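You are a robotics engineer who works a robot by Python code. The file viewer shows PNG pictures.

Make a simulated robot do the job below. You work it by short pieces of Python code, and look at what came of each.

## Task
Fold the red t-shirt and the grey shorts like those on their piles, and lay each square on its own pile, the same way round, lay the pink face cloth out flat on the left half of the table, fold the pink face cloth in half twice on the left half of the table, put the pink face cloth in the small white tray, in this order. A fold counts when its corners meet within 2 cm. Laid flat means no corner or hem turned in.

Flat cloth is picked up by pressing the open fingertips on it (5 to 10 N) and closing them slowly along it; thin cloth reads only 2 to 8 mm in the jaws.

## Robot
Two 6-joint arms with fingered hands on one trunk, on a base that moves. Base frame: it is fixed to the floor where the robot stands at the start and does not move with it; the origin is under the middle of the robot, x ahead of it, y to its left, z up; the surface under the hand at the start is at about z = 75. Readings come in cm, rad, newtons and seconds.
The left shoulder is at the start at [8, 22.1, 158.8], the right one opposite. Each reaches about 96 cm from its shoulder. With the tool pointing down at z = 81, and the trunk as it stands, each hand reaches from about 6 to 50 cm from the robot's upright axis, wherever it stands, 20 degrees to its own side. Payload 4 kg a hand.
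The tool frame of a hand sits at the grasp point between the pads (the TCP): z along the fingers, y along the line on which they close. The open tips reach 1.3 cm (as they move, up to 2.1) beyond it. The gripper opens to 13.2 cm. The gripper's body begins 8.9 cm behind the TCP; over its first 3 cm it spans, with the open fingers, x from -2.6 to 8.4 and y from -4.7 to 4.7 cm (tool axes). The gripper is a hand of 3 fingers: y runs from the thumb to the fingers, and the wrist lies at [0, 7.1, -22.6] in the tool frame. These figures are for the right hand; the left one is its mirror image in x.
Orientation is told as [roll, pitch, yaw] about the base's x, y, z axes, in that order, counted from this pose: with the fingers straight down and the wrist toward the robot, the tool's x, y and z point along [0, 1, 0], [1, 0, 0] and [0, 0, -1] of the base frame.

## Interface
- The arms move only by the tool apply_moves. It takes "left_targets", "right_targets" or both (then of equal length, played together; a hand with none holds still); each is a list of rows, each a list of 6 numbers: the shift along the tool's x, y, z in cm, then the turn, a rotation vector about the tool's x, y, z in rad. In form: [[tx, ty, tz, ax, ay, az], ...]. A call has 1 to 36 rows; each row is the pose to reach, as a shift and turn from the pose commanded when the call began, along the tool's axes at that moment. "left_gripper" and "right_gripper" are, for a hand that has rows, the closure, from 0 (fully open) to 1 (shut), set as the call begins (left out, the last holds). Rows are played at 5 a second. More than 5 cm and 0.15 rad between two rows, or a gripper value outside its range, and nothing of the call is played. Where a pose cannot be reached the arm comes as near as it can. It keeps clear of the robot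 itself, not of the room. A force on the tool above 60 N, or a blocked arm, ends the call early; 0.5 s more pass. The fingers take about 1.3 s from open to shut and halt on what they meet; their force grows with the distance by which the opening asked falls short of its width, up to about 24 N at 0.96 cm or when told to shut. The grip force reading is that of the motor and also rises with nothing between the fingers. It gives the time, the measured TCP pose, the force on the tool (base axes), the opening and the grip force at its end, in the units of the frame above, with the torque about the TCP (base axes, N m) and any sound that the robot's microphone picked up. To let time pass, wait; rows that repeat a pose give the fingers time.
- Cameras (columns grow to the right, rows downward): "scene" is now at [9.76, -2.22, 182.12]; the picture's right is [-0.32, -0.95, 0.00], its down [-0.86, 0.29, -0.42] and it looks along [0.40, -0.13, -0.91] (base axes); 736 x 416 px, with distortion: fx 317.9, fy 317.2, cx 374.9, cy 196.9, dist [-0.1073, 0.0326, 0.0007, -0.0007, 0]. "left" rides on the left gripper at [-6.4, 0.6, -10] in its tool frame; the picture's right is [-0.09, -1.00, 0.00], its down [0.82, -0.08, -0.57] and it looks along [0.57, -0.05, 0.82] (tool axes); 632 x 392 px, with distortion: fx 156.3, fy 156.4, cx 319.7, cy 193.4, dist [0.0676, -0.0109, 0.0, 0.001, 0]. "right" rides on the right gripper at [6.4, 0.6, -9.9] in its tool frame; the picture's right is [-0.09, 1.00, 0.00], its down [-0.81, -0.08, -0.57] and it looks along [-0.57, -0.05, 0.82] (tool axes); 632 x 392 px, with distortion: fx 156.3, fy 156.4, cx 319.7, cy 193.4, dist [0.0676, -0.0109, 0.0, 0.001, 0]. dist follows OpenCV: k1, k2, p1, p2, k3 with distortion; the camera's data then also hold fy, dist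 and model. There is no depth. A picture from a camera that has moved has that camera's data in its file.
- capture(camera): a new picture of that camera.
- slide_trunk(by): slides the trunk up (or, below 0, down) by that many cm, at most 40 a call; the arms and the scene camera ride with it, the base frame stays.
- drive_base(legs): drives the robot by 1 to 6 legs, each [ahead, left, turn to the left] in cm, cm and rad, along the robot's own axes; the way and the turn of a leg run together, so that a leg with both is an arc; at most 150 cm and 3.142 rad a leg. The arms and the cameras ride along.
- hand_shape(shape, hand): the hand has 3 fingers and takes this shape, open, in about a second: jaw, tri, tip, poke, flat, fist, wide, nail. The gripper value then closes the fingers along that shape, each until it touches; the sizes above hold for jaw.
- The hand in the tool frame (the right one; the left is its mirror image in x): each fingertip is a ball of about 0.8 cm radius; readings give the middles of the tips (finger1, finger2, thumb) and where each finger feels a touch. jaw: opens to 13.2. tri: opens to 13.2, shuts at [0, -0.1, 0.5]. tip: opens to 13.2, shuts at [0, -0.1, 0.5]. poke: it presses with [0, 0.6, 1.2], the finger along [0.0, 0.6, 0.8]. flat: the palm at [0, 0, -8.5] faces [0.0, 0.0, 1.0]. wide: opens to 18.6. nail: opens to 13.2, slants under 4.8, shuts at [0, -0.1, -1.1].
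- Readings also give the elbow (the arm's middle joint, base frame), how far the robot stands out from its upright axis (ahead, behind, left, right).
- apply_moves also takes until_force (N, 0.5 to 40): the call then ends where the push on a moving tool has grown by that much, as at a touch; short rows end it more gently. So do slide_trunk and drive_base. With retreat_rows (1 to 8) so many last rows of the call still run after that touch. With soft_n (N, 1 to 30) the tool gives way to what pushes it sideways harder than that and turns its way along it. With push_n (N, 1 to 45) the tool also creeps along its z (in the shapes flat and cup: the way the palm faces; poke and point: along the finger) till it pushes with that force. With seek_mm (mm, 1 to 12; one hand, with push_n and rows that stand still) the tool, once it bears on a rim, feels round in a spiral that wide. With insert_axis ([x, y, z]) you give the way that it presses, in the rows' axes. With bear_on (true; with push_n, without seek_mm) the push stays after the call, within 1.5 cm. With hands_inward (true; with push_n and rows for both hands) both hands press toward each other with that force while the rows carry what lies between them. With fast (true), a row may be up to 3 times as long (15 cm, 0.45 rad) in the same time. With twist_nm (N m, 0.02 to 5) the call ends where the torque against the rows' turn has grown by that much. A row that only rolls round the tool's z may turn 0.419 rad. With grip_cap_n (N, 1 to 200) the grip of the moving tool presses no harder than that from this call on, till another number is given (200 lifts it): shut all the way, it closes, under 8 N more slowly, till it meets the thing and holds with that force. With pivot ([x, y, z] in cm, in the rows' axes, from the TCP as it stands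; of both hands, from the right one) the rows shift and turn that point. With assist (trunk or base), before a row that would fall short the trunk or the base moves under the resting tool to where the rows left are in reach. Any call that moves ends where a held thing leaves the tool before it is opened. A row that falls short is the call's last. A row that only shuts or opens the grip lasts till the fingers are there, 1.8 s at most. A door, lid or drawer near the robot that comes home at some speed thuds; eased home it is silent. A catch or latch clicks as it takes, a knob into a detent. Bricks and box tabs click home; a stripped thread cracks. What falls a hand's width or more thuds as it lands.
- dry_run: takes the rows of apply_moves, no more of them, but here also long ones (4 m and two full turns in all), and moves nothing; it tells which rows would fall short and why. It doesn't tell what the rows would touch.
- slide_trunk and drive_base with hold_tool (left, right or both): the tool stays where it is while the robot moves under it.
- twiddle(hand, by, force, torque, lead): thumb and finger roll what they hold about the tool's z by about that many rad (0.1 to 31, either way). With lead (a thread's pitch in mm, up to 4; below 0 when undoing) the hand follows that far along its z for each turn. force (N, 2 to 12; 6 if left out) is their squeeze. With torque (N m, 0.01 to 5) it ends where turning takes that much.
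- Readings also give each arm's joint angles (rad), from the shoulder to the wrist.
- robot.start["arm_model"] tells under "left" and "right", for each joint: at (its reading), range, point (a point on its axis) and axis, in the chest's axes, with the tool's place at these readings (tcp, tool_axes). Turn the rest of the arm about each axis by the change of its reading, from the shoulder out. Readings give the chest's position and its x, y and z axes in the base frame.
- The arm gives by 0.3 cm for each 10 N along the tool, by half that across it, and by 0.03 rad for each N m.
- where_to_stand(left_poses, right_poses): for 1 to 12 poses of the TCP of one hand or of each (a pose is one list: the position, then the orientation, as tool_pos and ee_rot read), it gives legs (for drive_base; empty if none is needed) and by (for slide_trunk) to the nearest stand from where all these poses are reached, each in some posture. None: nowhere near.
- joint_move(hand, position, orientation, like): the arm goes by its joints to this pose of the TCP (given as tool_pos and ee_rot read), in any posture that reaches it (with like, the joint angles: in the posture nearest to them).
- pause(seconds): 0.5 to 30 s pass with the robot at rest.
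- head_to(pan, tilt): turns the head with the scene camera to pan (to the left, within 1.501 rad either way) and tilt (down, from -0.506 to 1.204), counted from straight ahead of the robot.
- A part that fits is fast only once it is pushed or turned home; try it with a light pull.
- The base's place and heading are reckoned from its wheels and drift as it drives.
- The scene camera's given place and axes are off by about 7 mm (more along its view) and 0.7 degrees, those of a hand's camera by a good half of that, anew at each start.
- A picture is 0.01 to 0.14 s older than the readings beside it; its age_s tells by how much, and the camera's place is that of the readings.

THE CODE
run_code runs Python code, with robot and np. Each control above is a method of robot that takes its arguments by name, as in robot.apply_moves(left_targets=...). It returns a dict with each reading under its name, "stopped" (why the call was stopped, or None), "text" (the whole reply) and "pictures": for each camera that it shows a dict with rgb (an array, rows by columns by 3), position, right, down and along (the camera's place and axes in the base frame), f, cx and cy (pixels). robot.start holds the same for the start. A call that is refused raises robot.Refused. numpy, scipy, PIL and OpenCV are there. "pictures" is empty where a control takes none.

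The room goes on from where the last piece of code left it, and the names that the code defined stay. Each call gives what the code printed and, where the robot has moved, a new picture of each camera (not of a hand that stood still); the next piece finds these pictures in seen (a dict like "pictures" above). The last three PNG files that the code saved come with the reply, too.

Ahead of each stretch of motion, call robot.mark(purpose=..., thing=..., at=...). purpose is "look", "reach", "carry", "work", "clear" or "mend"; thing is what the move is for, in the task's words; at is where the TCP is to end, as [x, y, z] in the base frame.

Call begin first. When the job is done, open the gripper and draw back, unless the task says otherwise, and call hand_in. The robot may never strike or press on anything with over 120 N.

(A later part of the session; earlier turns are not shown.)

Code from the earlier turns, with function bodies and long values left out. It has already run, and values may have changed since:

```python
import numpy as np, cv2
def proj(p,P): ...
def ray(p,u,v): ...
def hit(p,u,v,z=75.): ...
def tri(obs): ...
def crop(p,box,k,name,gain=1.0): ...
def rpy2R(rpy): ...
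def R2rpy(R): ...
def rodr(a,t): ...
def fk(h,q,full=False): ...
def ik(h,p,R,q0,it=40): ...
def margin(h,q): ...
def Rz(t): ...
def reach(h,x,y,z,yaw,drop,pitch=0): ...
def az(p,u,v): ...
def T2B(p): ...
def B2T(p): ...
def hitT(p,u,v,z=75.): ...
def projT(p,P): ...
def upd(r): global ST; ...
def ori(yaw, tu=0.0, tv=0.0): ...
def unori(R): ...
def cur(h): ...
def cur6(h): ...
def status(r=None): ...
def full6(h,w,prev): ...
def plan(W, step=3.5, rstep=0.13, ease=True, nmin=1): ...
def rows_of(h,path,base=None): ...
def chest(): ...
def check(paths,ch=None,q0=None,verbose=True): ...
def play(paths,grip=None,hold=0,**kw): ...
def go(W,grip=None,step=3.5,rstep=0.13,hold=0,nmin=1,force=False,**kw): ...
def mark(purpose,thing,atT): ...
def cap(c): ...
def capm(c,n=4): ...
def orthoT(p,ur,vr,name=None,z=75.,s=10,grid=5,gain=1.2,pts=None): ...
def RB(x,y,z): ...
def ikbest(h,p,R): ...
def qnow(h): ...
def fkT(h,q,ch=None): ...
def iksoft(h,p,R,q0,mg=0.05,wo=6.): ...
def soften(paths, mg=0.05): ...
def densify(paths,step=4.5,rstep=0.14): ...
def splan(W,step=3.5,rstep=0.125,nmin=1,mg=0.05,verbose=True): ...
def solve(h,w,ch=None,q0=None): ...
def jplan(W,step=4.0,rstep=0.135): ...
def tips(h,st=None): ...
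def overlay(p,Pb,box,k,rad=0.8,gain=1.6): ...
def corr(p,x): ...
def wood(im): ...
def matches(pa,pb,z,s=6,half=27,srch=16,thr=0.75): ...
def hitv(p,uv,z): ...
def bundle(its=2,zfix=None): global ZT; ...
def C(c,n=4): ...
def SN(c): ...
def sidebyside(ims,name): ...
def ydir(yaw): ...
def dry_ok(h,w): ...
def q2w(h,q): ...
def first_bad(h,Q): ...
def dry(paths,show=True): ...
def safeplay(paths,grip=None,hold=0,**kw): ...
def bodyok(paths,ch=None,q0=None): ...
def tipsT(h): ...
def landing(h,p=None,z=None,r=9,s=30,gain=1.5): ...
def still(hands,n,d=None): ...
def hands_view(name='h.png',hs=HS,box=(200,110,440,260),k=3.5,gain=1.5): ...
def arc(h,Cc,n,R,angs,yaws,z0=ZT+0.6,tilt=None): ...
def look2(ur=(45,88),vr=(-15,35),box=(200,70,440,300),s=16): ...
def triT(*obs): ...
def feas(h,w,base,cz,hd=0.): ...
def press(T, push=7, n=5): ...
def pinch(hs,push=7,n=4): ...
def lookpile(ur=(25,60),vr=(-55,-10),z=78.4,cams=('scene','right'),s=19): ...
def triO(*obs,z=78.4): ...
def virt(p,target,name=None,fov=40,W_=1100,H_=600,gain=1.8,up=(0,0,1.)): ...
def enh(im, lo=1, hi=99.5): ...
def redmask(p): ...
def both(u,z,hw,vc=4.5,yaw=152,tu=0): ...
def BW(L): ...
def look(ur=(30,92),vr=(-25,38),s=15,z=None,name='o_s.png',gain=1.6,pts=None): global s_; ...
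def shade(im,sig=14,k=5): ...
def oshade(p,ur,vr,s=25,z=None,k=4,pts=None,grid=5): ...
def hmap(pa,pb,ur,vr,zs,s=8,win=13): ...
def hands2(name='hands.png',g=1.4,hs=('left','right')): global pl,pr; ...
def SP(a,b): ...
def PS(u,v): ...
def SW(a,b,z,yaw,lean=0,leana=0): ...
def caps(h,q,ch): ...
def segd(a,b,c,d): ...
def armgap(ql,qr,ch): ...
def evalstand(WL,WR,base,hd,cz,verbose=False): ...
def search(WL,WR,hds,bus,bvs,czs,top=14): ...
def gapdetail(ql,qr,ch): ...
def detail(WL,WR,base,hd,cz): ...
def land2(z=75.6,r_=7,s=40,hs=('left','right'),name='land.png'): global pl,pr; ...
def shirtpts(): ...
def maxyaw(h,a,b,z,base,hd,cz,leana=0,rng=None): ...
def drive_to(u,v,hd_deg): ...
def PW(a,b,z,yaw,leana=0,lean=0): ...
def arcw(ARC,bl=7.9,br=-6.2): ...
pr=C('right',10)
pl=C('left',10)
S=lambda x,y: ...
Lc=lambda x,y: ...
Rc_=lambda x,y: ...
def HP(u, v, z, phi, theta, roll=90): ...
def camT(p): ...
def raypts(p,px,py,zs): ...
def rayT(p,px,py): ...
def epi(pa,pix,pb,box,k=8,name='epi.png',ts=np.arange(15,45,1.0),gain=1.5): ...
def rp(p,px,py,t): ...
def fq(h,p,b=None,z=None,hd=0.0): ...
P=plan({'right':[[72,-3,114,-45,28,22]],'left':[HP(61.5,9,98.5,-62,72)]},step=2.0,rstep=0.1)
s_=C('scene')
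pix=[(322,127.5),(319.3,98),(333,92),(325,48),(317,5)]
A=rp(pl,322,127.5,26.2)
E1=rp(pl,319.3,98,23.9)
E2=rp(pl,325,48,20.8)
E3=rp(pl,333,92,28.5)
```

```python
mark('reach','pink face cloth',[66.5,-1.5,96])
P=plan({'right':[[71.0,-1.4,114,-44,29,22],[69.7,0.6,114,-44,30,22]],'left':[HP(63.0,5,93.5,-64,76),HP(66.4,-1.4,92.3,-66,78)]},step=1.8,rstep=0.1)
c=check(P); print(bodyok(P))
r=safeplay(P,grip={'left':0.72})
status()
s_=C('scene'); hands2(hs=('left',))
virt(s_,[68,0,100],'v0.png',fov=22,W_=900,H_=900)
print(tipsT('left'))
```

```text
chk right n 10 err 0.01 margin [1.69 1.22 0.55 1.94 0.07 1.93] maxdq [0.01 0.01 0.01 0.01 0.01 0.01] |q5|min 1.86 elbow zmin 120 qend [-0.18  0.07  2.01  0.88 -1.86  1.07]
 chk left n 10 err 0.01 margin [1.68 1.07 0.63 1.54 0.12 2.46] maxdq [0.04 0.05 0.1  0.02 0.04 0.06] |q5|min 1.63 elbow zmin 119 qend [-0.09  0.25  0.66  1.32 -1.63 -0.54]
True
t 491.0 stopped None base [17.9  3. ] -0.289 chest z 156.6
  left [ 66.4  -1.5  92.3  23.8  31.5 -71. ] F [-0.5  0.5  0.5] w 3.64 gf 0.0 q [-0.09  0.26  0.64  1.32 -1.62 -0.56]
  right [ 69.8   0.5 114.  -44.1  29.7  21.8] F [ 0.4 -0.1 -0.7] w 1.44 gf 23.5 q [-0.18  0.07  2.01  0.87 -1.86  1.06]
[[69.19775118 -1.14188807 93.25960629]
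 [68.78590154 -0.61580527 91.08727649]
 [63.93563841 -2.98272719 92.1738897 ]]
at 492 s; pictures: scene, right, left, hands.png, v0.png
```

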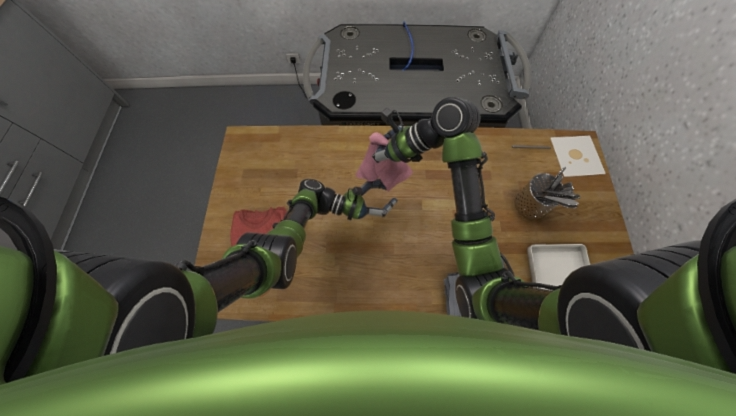

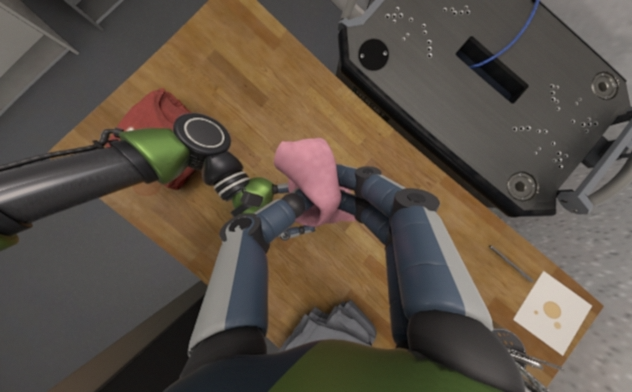

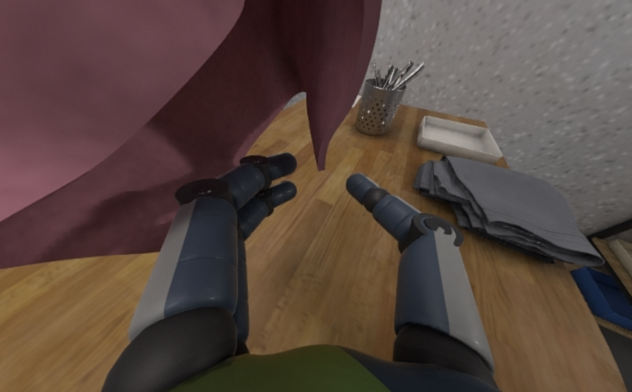

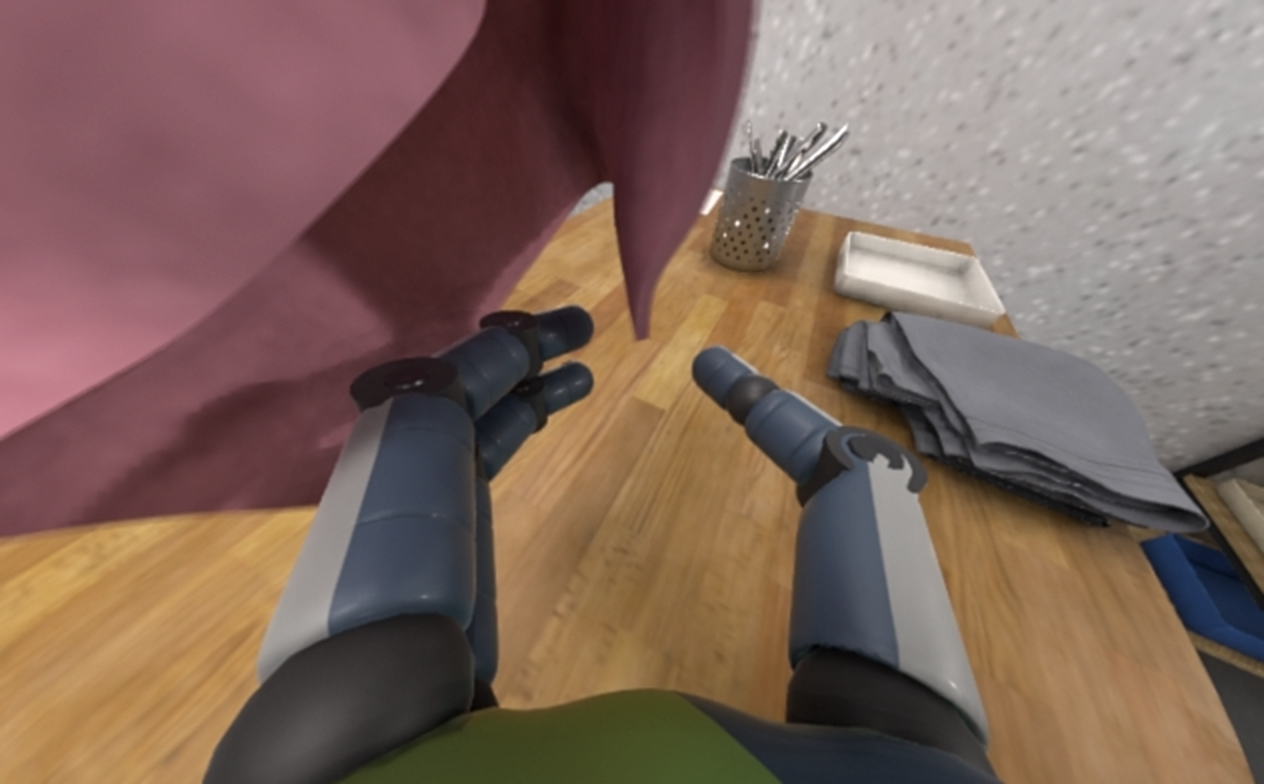

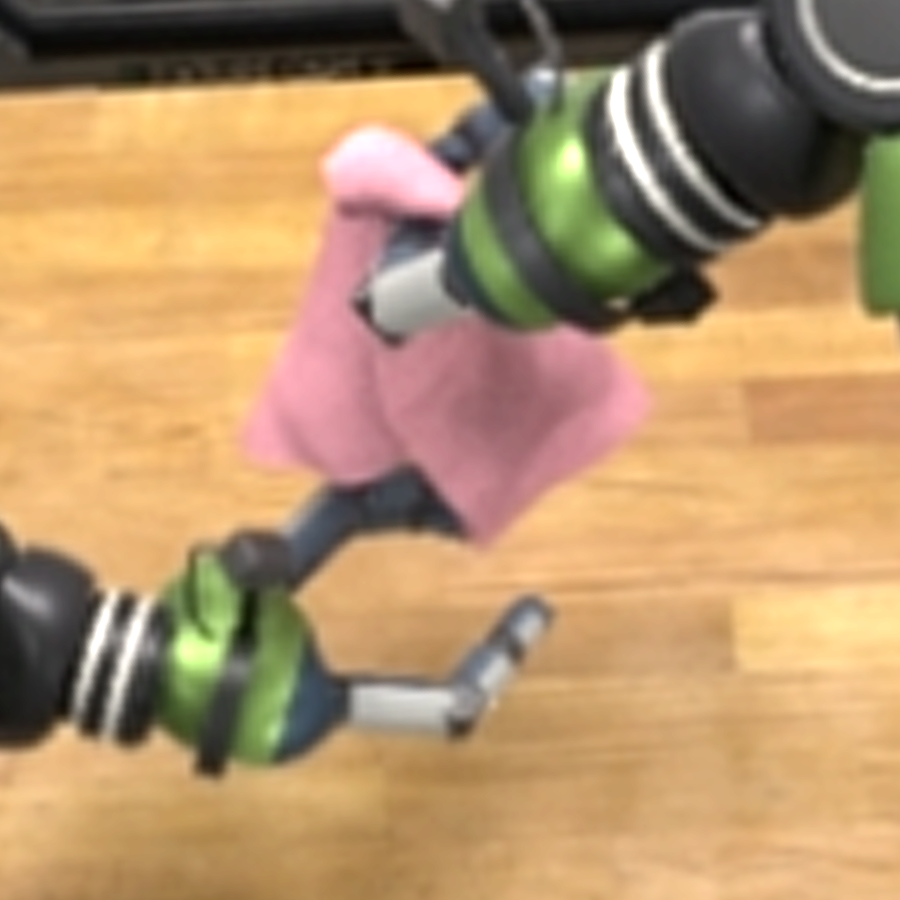

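```python
print(projT(pl,np.array([66.4,-0.8,94.1])), projT(s_,np.array([66.4,-0.8,94.1])))
P=plan({'left':[HP(66.6,-1.5,96.8,-66,78)]},step=1.2)
r=safeplay(P)
hands2(hs=('left',),name='h0.png')
r=upd(robot.apply_moves(left_targets=[[0]*6]*5,left_gripper=1.0,grip_cap_n=200))
status(); print(r['left_fingertips'])
s_=C('scene'); hands2(hs=('left',))
virt(s_,[68,0,100],'v0.png',fov=22,W_=900,H_=900)
```

```text
[321.03121913 169.41141593] [386.43303459 190.55817323]
t 496.4 stopped None base [17.9  3. ] -0.289 chest z 156.6
  left [ 66.6  -1.5  96.5  24.   31.7 -71.5] F [ 0.3 -0.7 -0.7] w 0.01 gf 24.0 q [-0.08  0.14  0.96  1.34 -1.68 -0.36]
  right [ 69.9   0.5 114.  -44.1  29.7  21.8] F [-0.4  0.5 -0.5] w 1.44 gf 23.7 q [-0.18  0.07  2.    0.87 -1.86  1.06]
[[-1.26, 0.74, 0.7], [1.25, 0.35, 0.53], [-0.02, -0.98, 0.53]]
at 497 s; pictures: scene, left, h0.png, hands.png, v0.png
```

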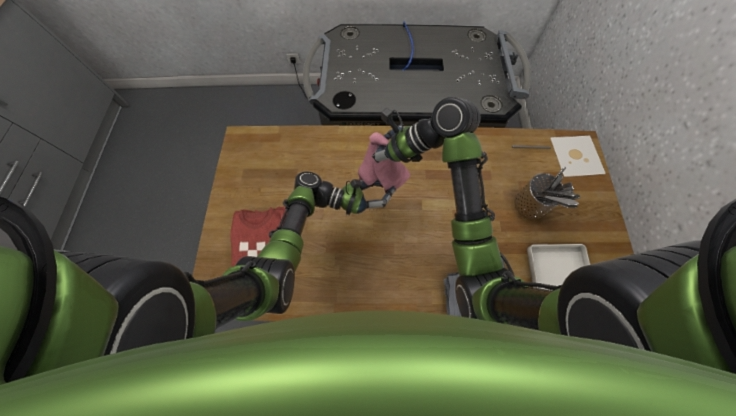

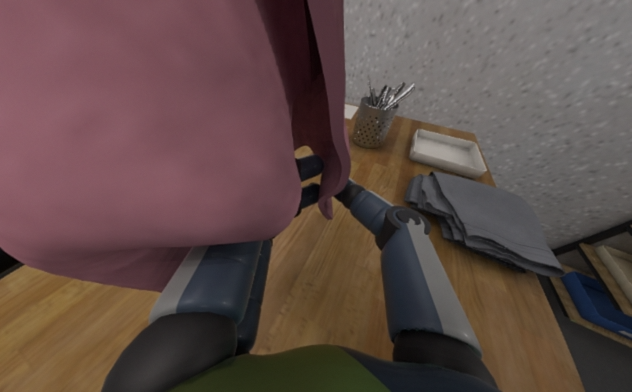

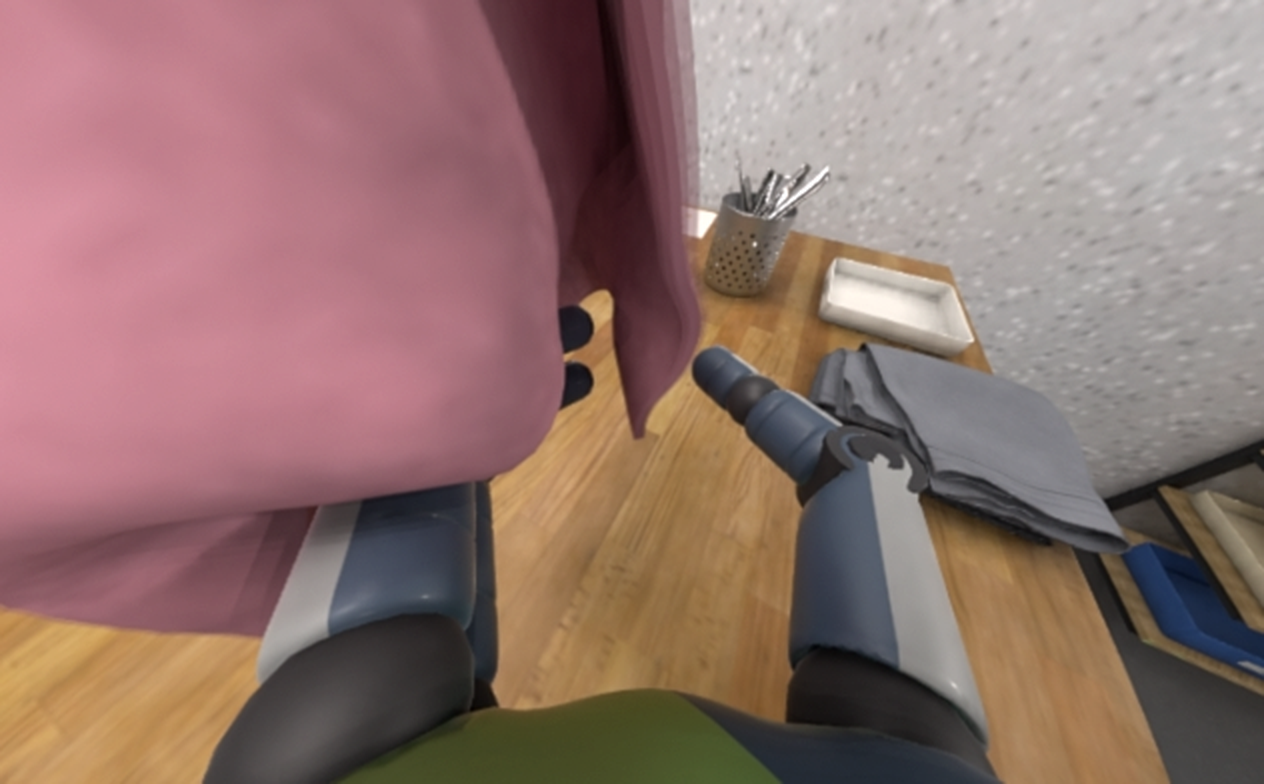

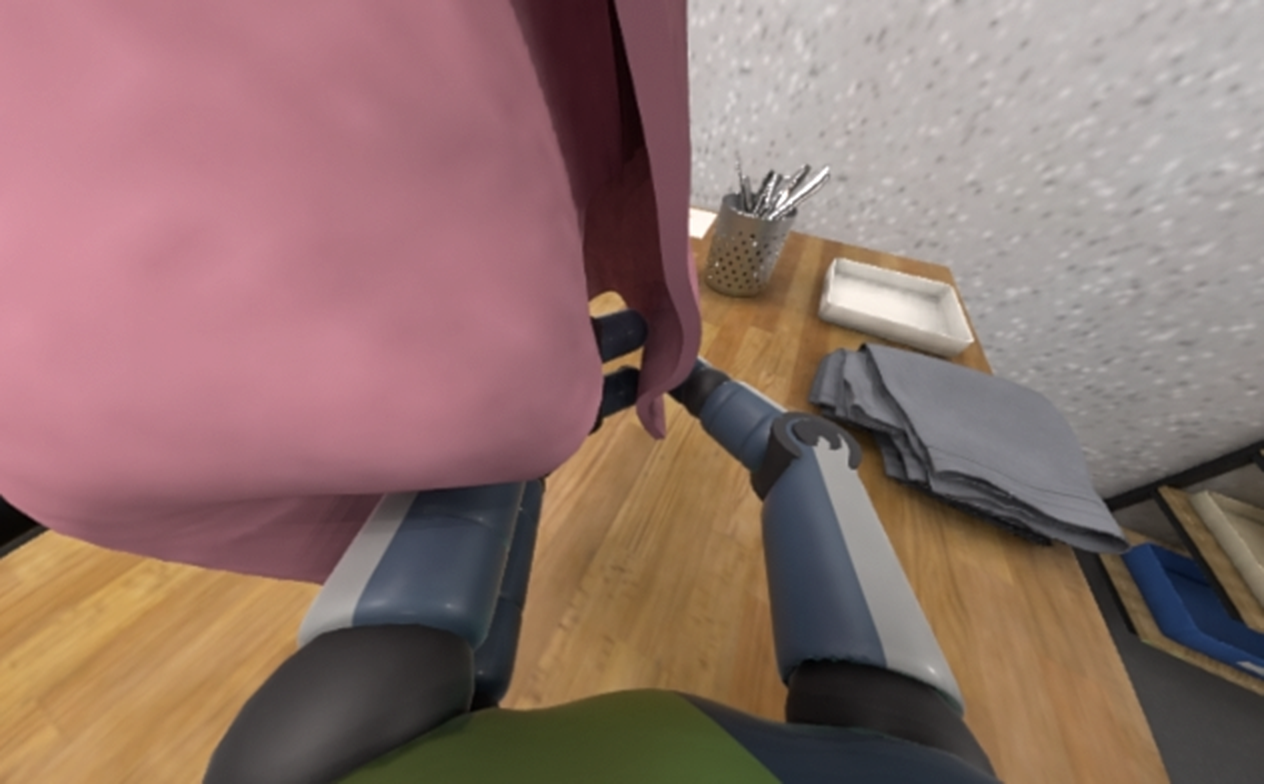

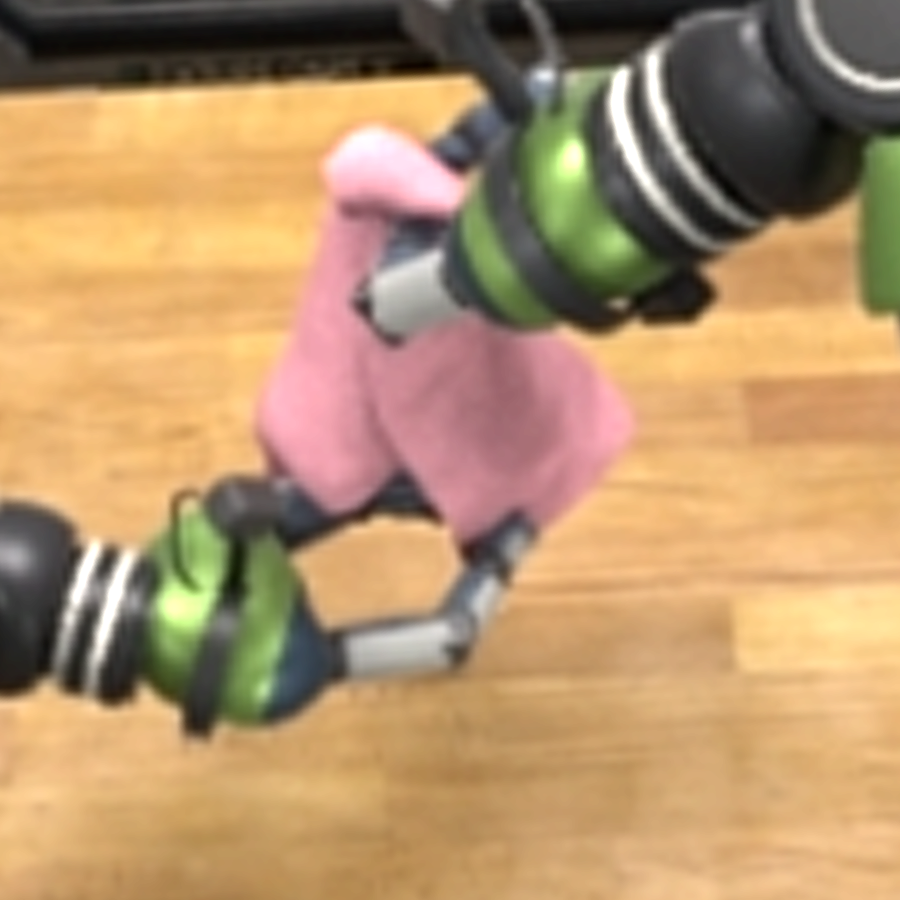

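```python
for p in [[68,10,115,-25,42,-5],[68,10,115,-25,55,-5],[70,10,115,-40,50,5],[72,10,115,-55,45,15],[72,10,115,-55,50,5],[72,10,115,-70,50,0],[74,8,115,-60,45,10]]:
    print(p,fq('left',p))
for p in [HP(64,0,94,45,72,-90),HP(64,0,94,30,72,-90),HP(64,0,94,60,72,-90),HP(58,-12,97,45,72,-90)]:
    print(np.round(p),fq('right',p))
P=plan({'left':[HP(67,7,100,-58,65,70),[69,11,109,-5,42,-20],[72,10,115,-40,50,0]],
        'right':[[70,-4,112,-44,30,22],[71,-6,108,-44,30,24],[72,-4.5,106,-44,30,28]]},step=2.5,rstep=0.12)
c=check(P); print(bodyok(P))
ql,qr=c['left'][0],c['right'][0]
print([np.round(np.min(np.ravel(gapdetail(a,b,chest())[0])),1) if isinstance(gapdetail(a,b,chest()),tuple) else gapdetail(a,b,chest()) for a,b in list(zip(ql,qr))[::3]])
```

```text
[68, 10, 115, -25, 42, -5] (False, [-0.47, 0.05, 2.16, -0.26, -2.01, -0.04])
[68, 10, 115, -25, 55, -5] (True, [-0.54, -0.08, 2.2, -0.35, -1.93, 0.05])
[70, 10, 115, -40, 50, 5] (False, [-0.62, 0.06, 2.04, -0.67, -2.01, -0.21])
[72, 10, 115, -55, 45, 15] (False, [-0.67, 0.18, 1.84, -0.99, -2.01, -0.52])
[72, 10, 115, -55, 50, 5] (False, [-0.62, 0.09, 1.97, -0.84, -2.0, -0.45])
[72, 10, 115, -70, 50, 0] (True, [-0.62, 0.04, 2.0, -0.9, -1.87, -0.67])
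[74, 8, 115, -60, 45, 10] (False, [-0.65, 0.22, 1.8, -0.95, -2.01, -0.57])
[ 64.   0.  94. -45.  51.  51.] (True, [0.04, -0.14, 1.28, 1.36, -1.45, -0.21])
[ 64.   0.  94. -60.  62.  36.] (True, [-0.09, -0.26, 1.38, 1.52, -1.1, -0.18])
[ 64.   0.  94. -30.  36.  62.] (True, [0.09, 0.02, 1.11, 1.23, -1.72, -0.3])
[ 58. -12.  97. -45.  51.  51.] (True, [0.54, -0.24, 1.47, 1.16, -1.92, -0.27])
 chk left n 19 err 1.11 margin [1.32 1.05 0.46 1.56 0.   2.68] maxdq [0.06 0.05 0.14 0.13 0.03 0.08] |q5|min 1.68 elbow zmin 119 qend [-0.55  0.07  2.05 -0.58 -2.01 -0.24]
 chk right n 19 err 0.01 margin [1.71 1.19 0.56 1.91 0.1  1.94] maxdq [0.03 0.01 0.02 0.01 0.02 0.03] |q5|min 1.81 elbow zmin 119 qend [ 0.01  0.06  1.74  0.96 -1.81  0.73]
True
[[(7.7, 'cam', 'thumb'), (8.6, 'cam', 'fing')], [(10.6, 'cam', 'thumb'), (11.9, 'cam', 'fing')], [(12.1, 'fing', 'thumb'), (12.2, 'cam', 'thumb')], [(11.5, 'cam', 'thumb'), (11.9, 'cam', 'body')], [(10.5, 'cam', 'body'), (10.7, 'cam', 'thumb')], [(9.3, 'cam', 'body'), (9.7, 'cam', 'cam')], [(8.0, 'cam', 'body'), (8.6, 'cam', 'cam')]]
at 497 s; pictures: none, as the robot has not moved
```

```python
P=plan({'left':[HP(67,7,99.5,-58,65,70),[69,11,107,-8,46,-20],[72,10,112,-45,57,-2]],
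        'right':[[70,-4,111.5,-44,30,22],[71,-6,106.5,-44,30,24],[72,-4.5,103.5,-44,30,28]]},step=2.5,rstep=0.12)
c=check(P); print(bodyok(P))
assert max(c[h][1] for h in c)<0.1
mark('carry','pink face cloth',[72,10,112])
r=safeplay(P)
status(); print(r['left_fingertips'])
s_=C('scene'); hands2()
virt(s_,[72,3,103],'v0.png',fov=30,W_=1000,H_=900)
```

```text
chk left n 20 err 0.01 margin [1.29 1.02 0.48 1.56 0.2  2.68] maxdq [0.06 0.05 0.13 0.12 0.02 0.05] |q5|min 1.68 elbow zmin 119 qend [-0.58 -0.04  2.01 -0.63 -1.8  -0.17]
 chk right n 20 err 0.01 margin [1.71 1.18 0.56 1.92 0.11 1.94] maxdq [0.03 0.01 0.02 0.01 0.02 0.04] |q5|min 1.77 elbow zmin 119 qend [ 0.01  0.05  1.68  0.94 -1.77  0.67]
True
t 501.2 stopped None base [17.9  3. ] -0.289 chest z 156.58
  left [ 71.9   9.9 112.2 -45.2  57.   -2.3] F [-0.7 -5.4 -3.2] w 0.01 gf 23.9 q [-0.58 -0.04  2.02 -0.63 -1.79 -0.17]
  right [ 72.   -4.4 103.6 -43.9  30.6  28.3] F [0.6 4.  3.6] w 1.42 gf 24.1 q [ 0.    0.05  1.68  0.94 -1.75  0.65]
[[-1.19, 0.63, 0.69], [1.19, 0.28, 0.46], [-0.03, -0.84, 0.43]]
at 502 s; pictures: scene, right, left, hands.png, v0.png
```

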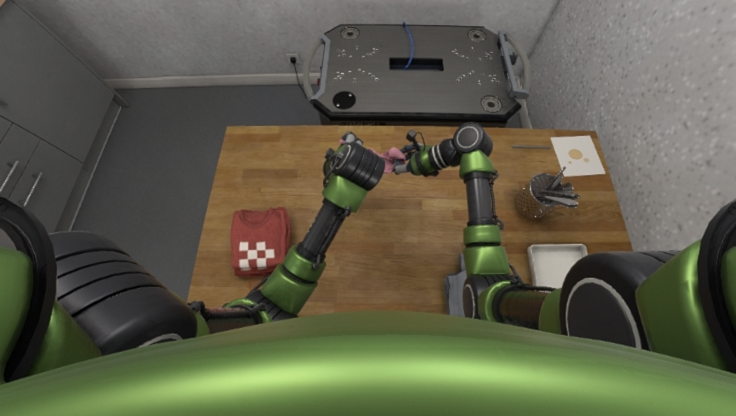

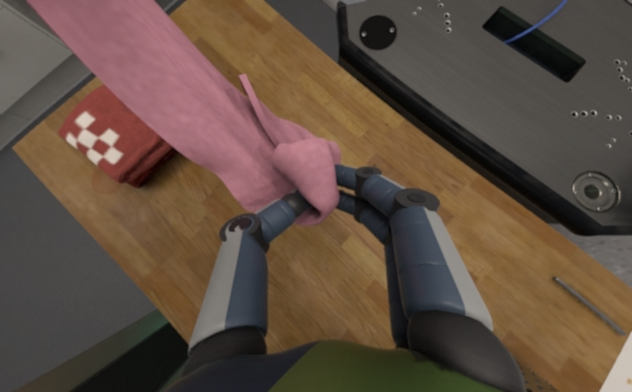

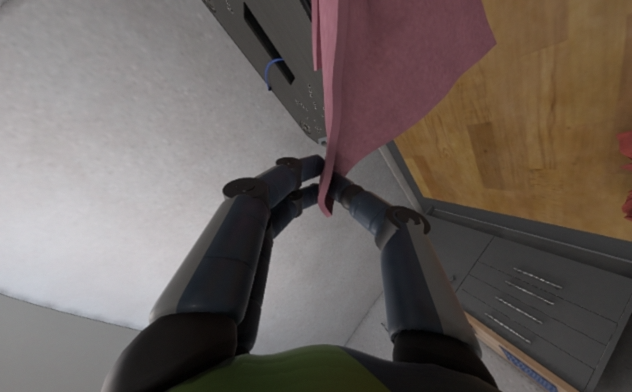

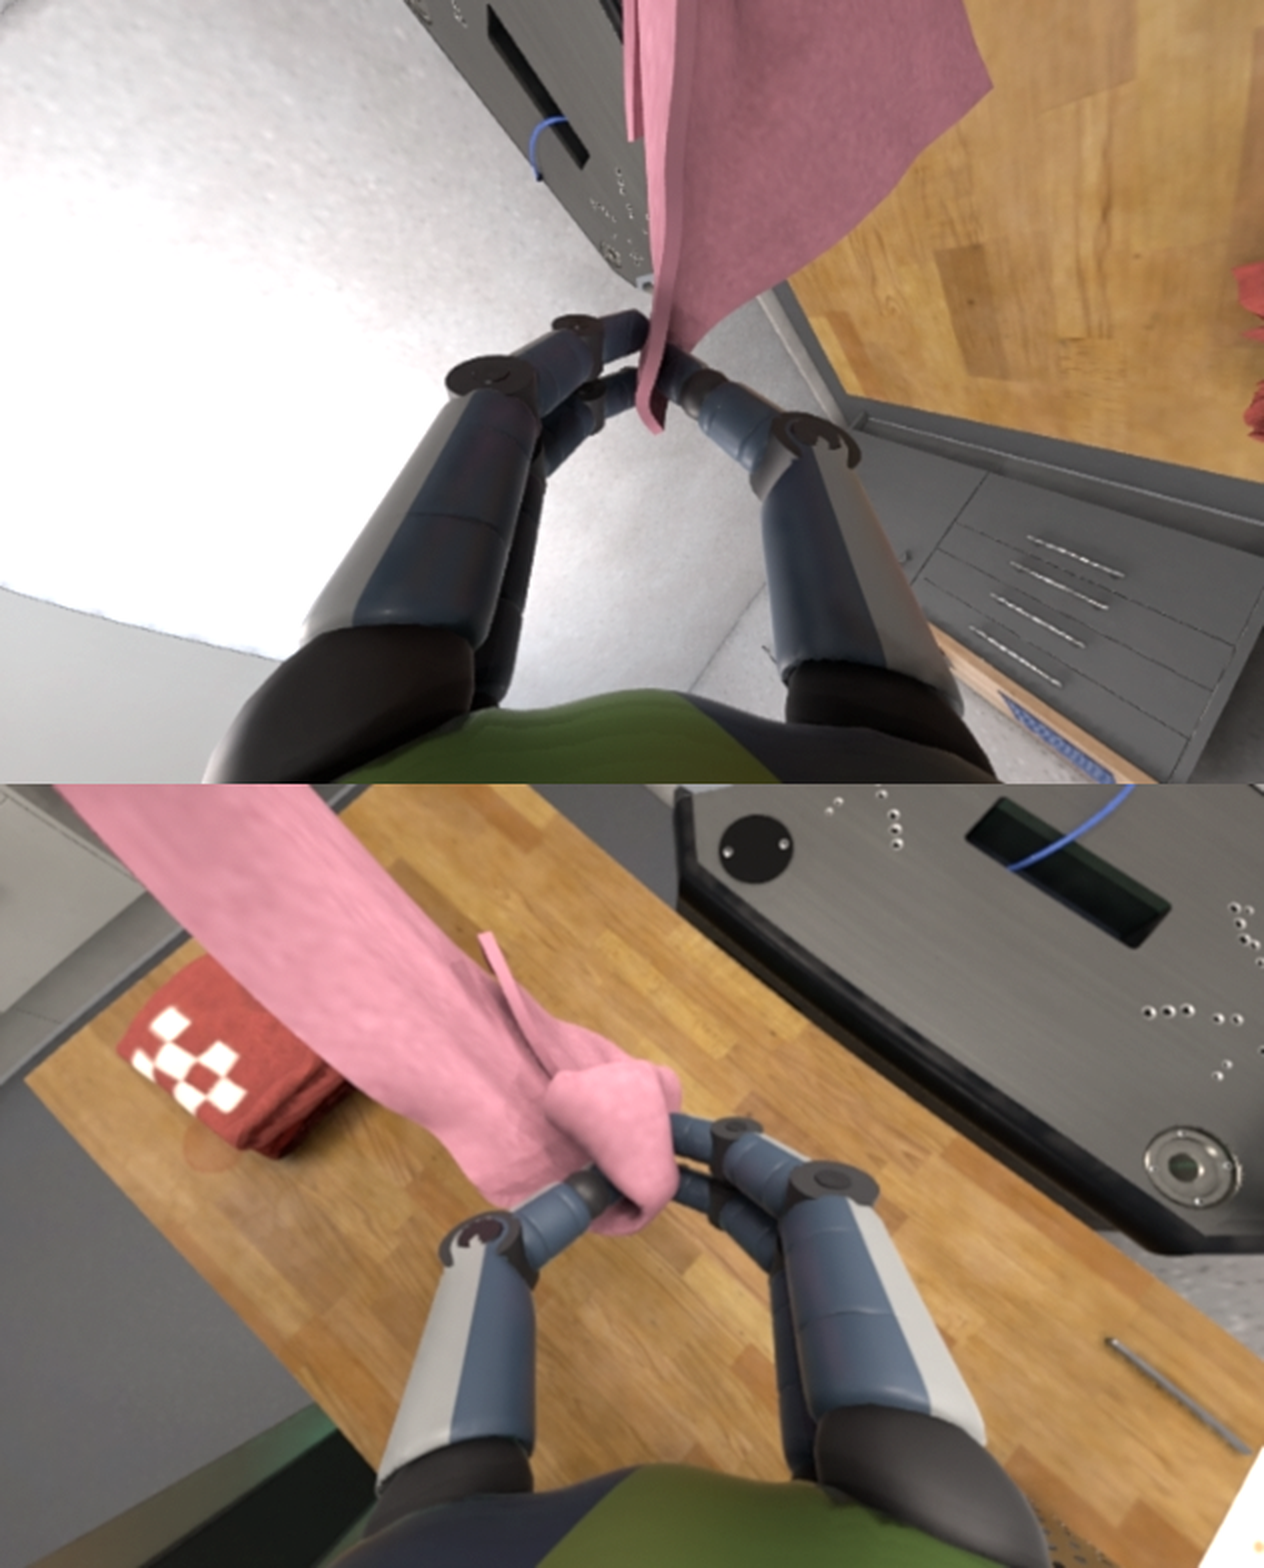

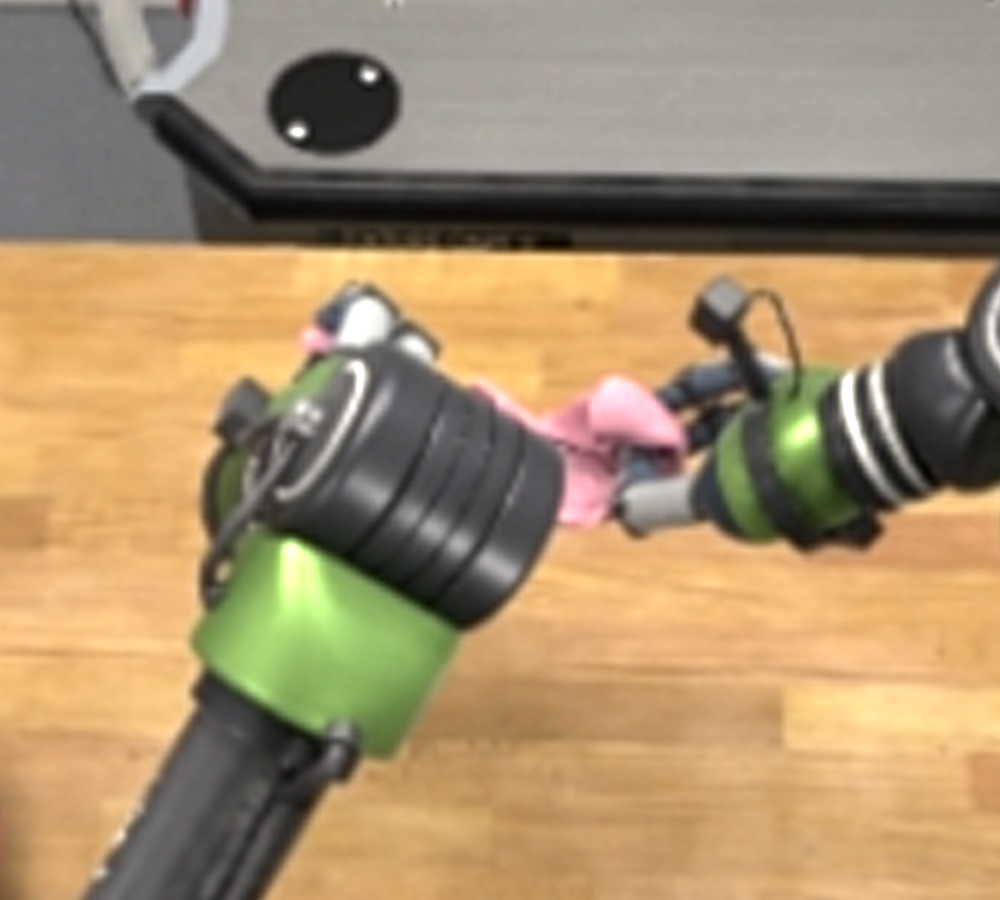

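```python
mark('clear','pink face cloth',[62,-12,97])
P=plan({'right':[[72,-3.0,103.8,-44,30,28]]},step=0.7)
r=safeplay(P)
r=upd(robot.apply_moves(right_targets=[[0]*6]*3,right_gripper=0.5))
P=plan({'right':[[68,-9,106,-44,35,32],HP(60,-10,98,48,72,-90)]},step=2.5,rstep=0.12)
c=check(P); print(bodyok(P))
mark('reach','pink face cloth',[66,4,92])
r=safeplay(P)
status(); print(r['left_fingertips'])
s_=C('scene'); hands2()
virt(s_,[72,8,98],'v0.png',fov=30,W_=1000,H_=900)
```

```text
chk right n 10 err 0.00 margin [1.44 0.93 0.72 1.66 0.12 2.31] maxdq [0.07 0.07 0.1  0.05 0.04 0.16] |q5|min 1.74 elbow zmin 119 qend [ 0.43 -0.21  1.48  1.2  -1.89 -0.21]
True
t 507.1 stopped None base [17.9  3. ] -0.289 chest z 156.72
  left [ 72.   10.  112.2 -45.4  57.1  -2.4] F [ 0.4  0.3 -0.5] w 0.01 gf 23.9 q [-0.57 -0.04  2.02 -0.63 -1.79 -0.18]
  right [ 59.9 -10.   98.  -41.5  48.3  53.7] F [ 0.7  0.2 -0.2] w 6.64 gf 0.1 q [ 0.42 -0.21  1.46  1.2  -1.88 -0.23]
[[-1.18, 0.49, 0.54], [1.18, 0.43, 0.53], [-0.03, -0.84, 0.43]]
at 508 s; pictures: scene, right, hands.png, v0.png
```

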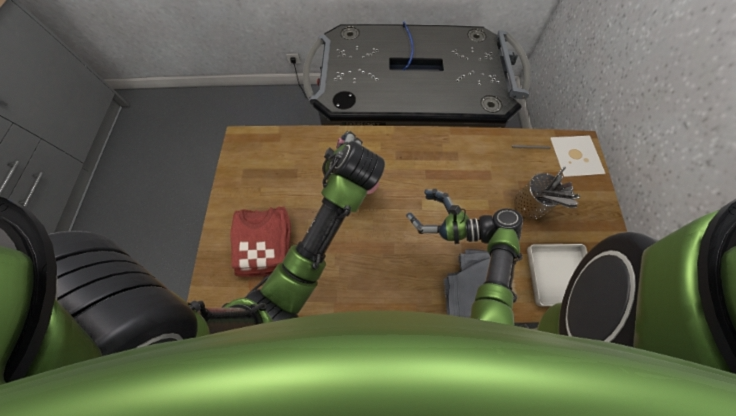

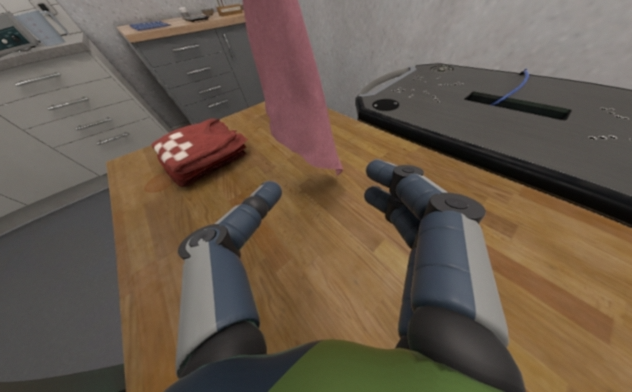

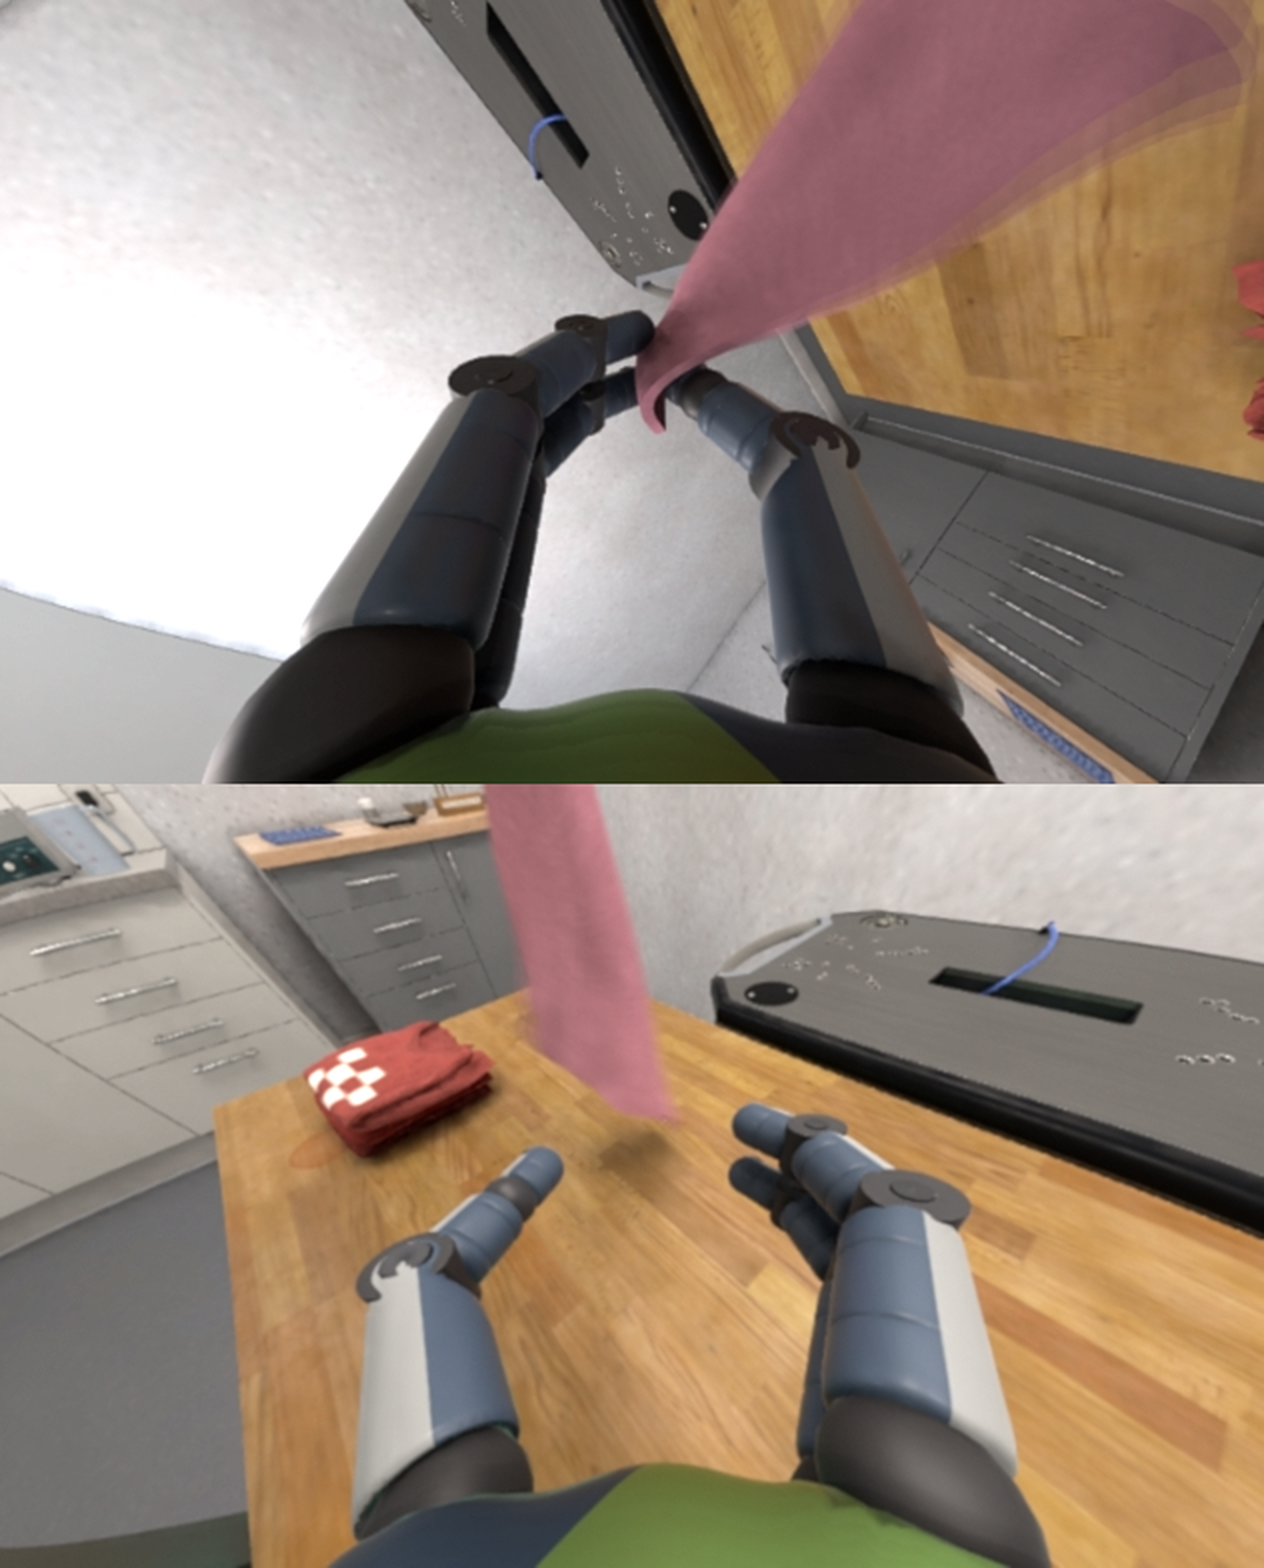

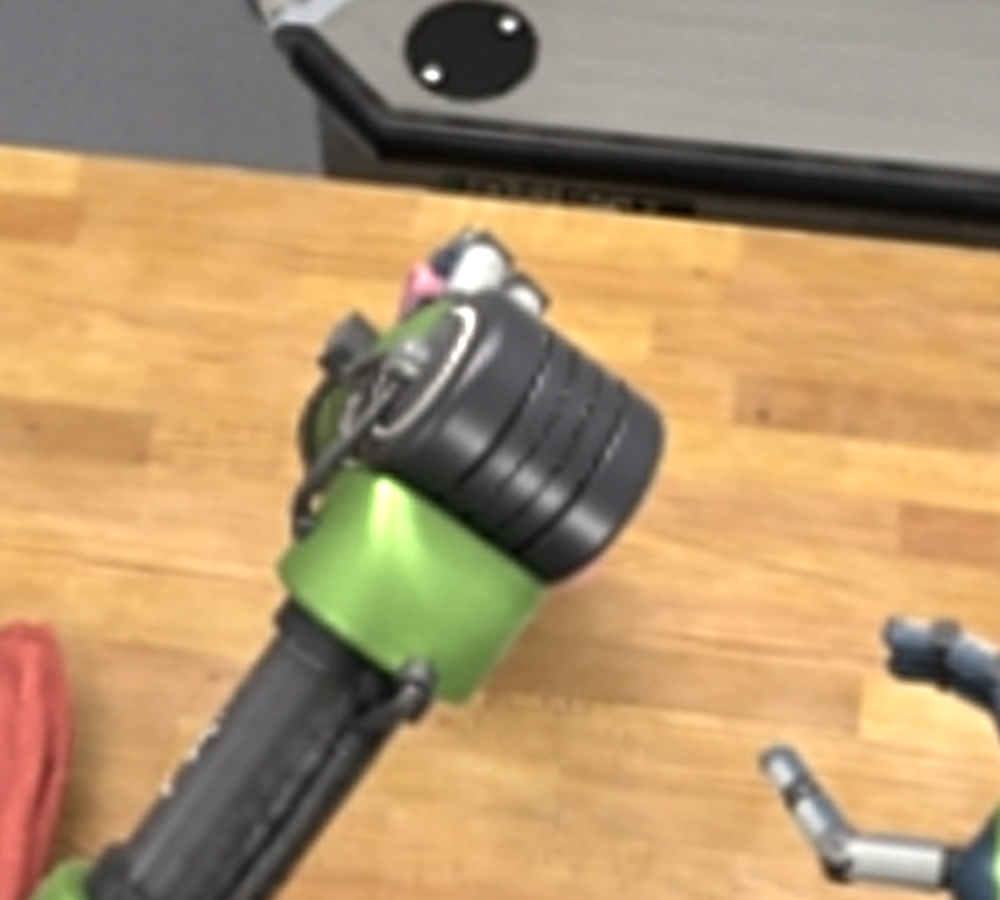

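```python
r=upd(robot.pause(seconds=2))
s_=C('scene'); hands2()
virt(pr,[72,9,95],'v1.png',fov=60,W_=900,H_=1000,gain=1.3)
virt(pl,[72,9,95],'v2.png',fov=80,W_=900,H_=900,gain=1.5,up=(1,0,0.2))
```

```text
at 514 s; pictures: scene, hands.png, v1.png, v2.png
```

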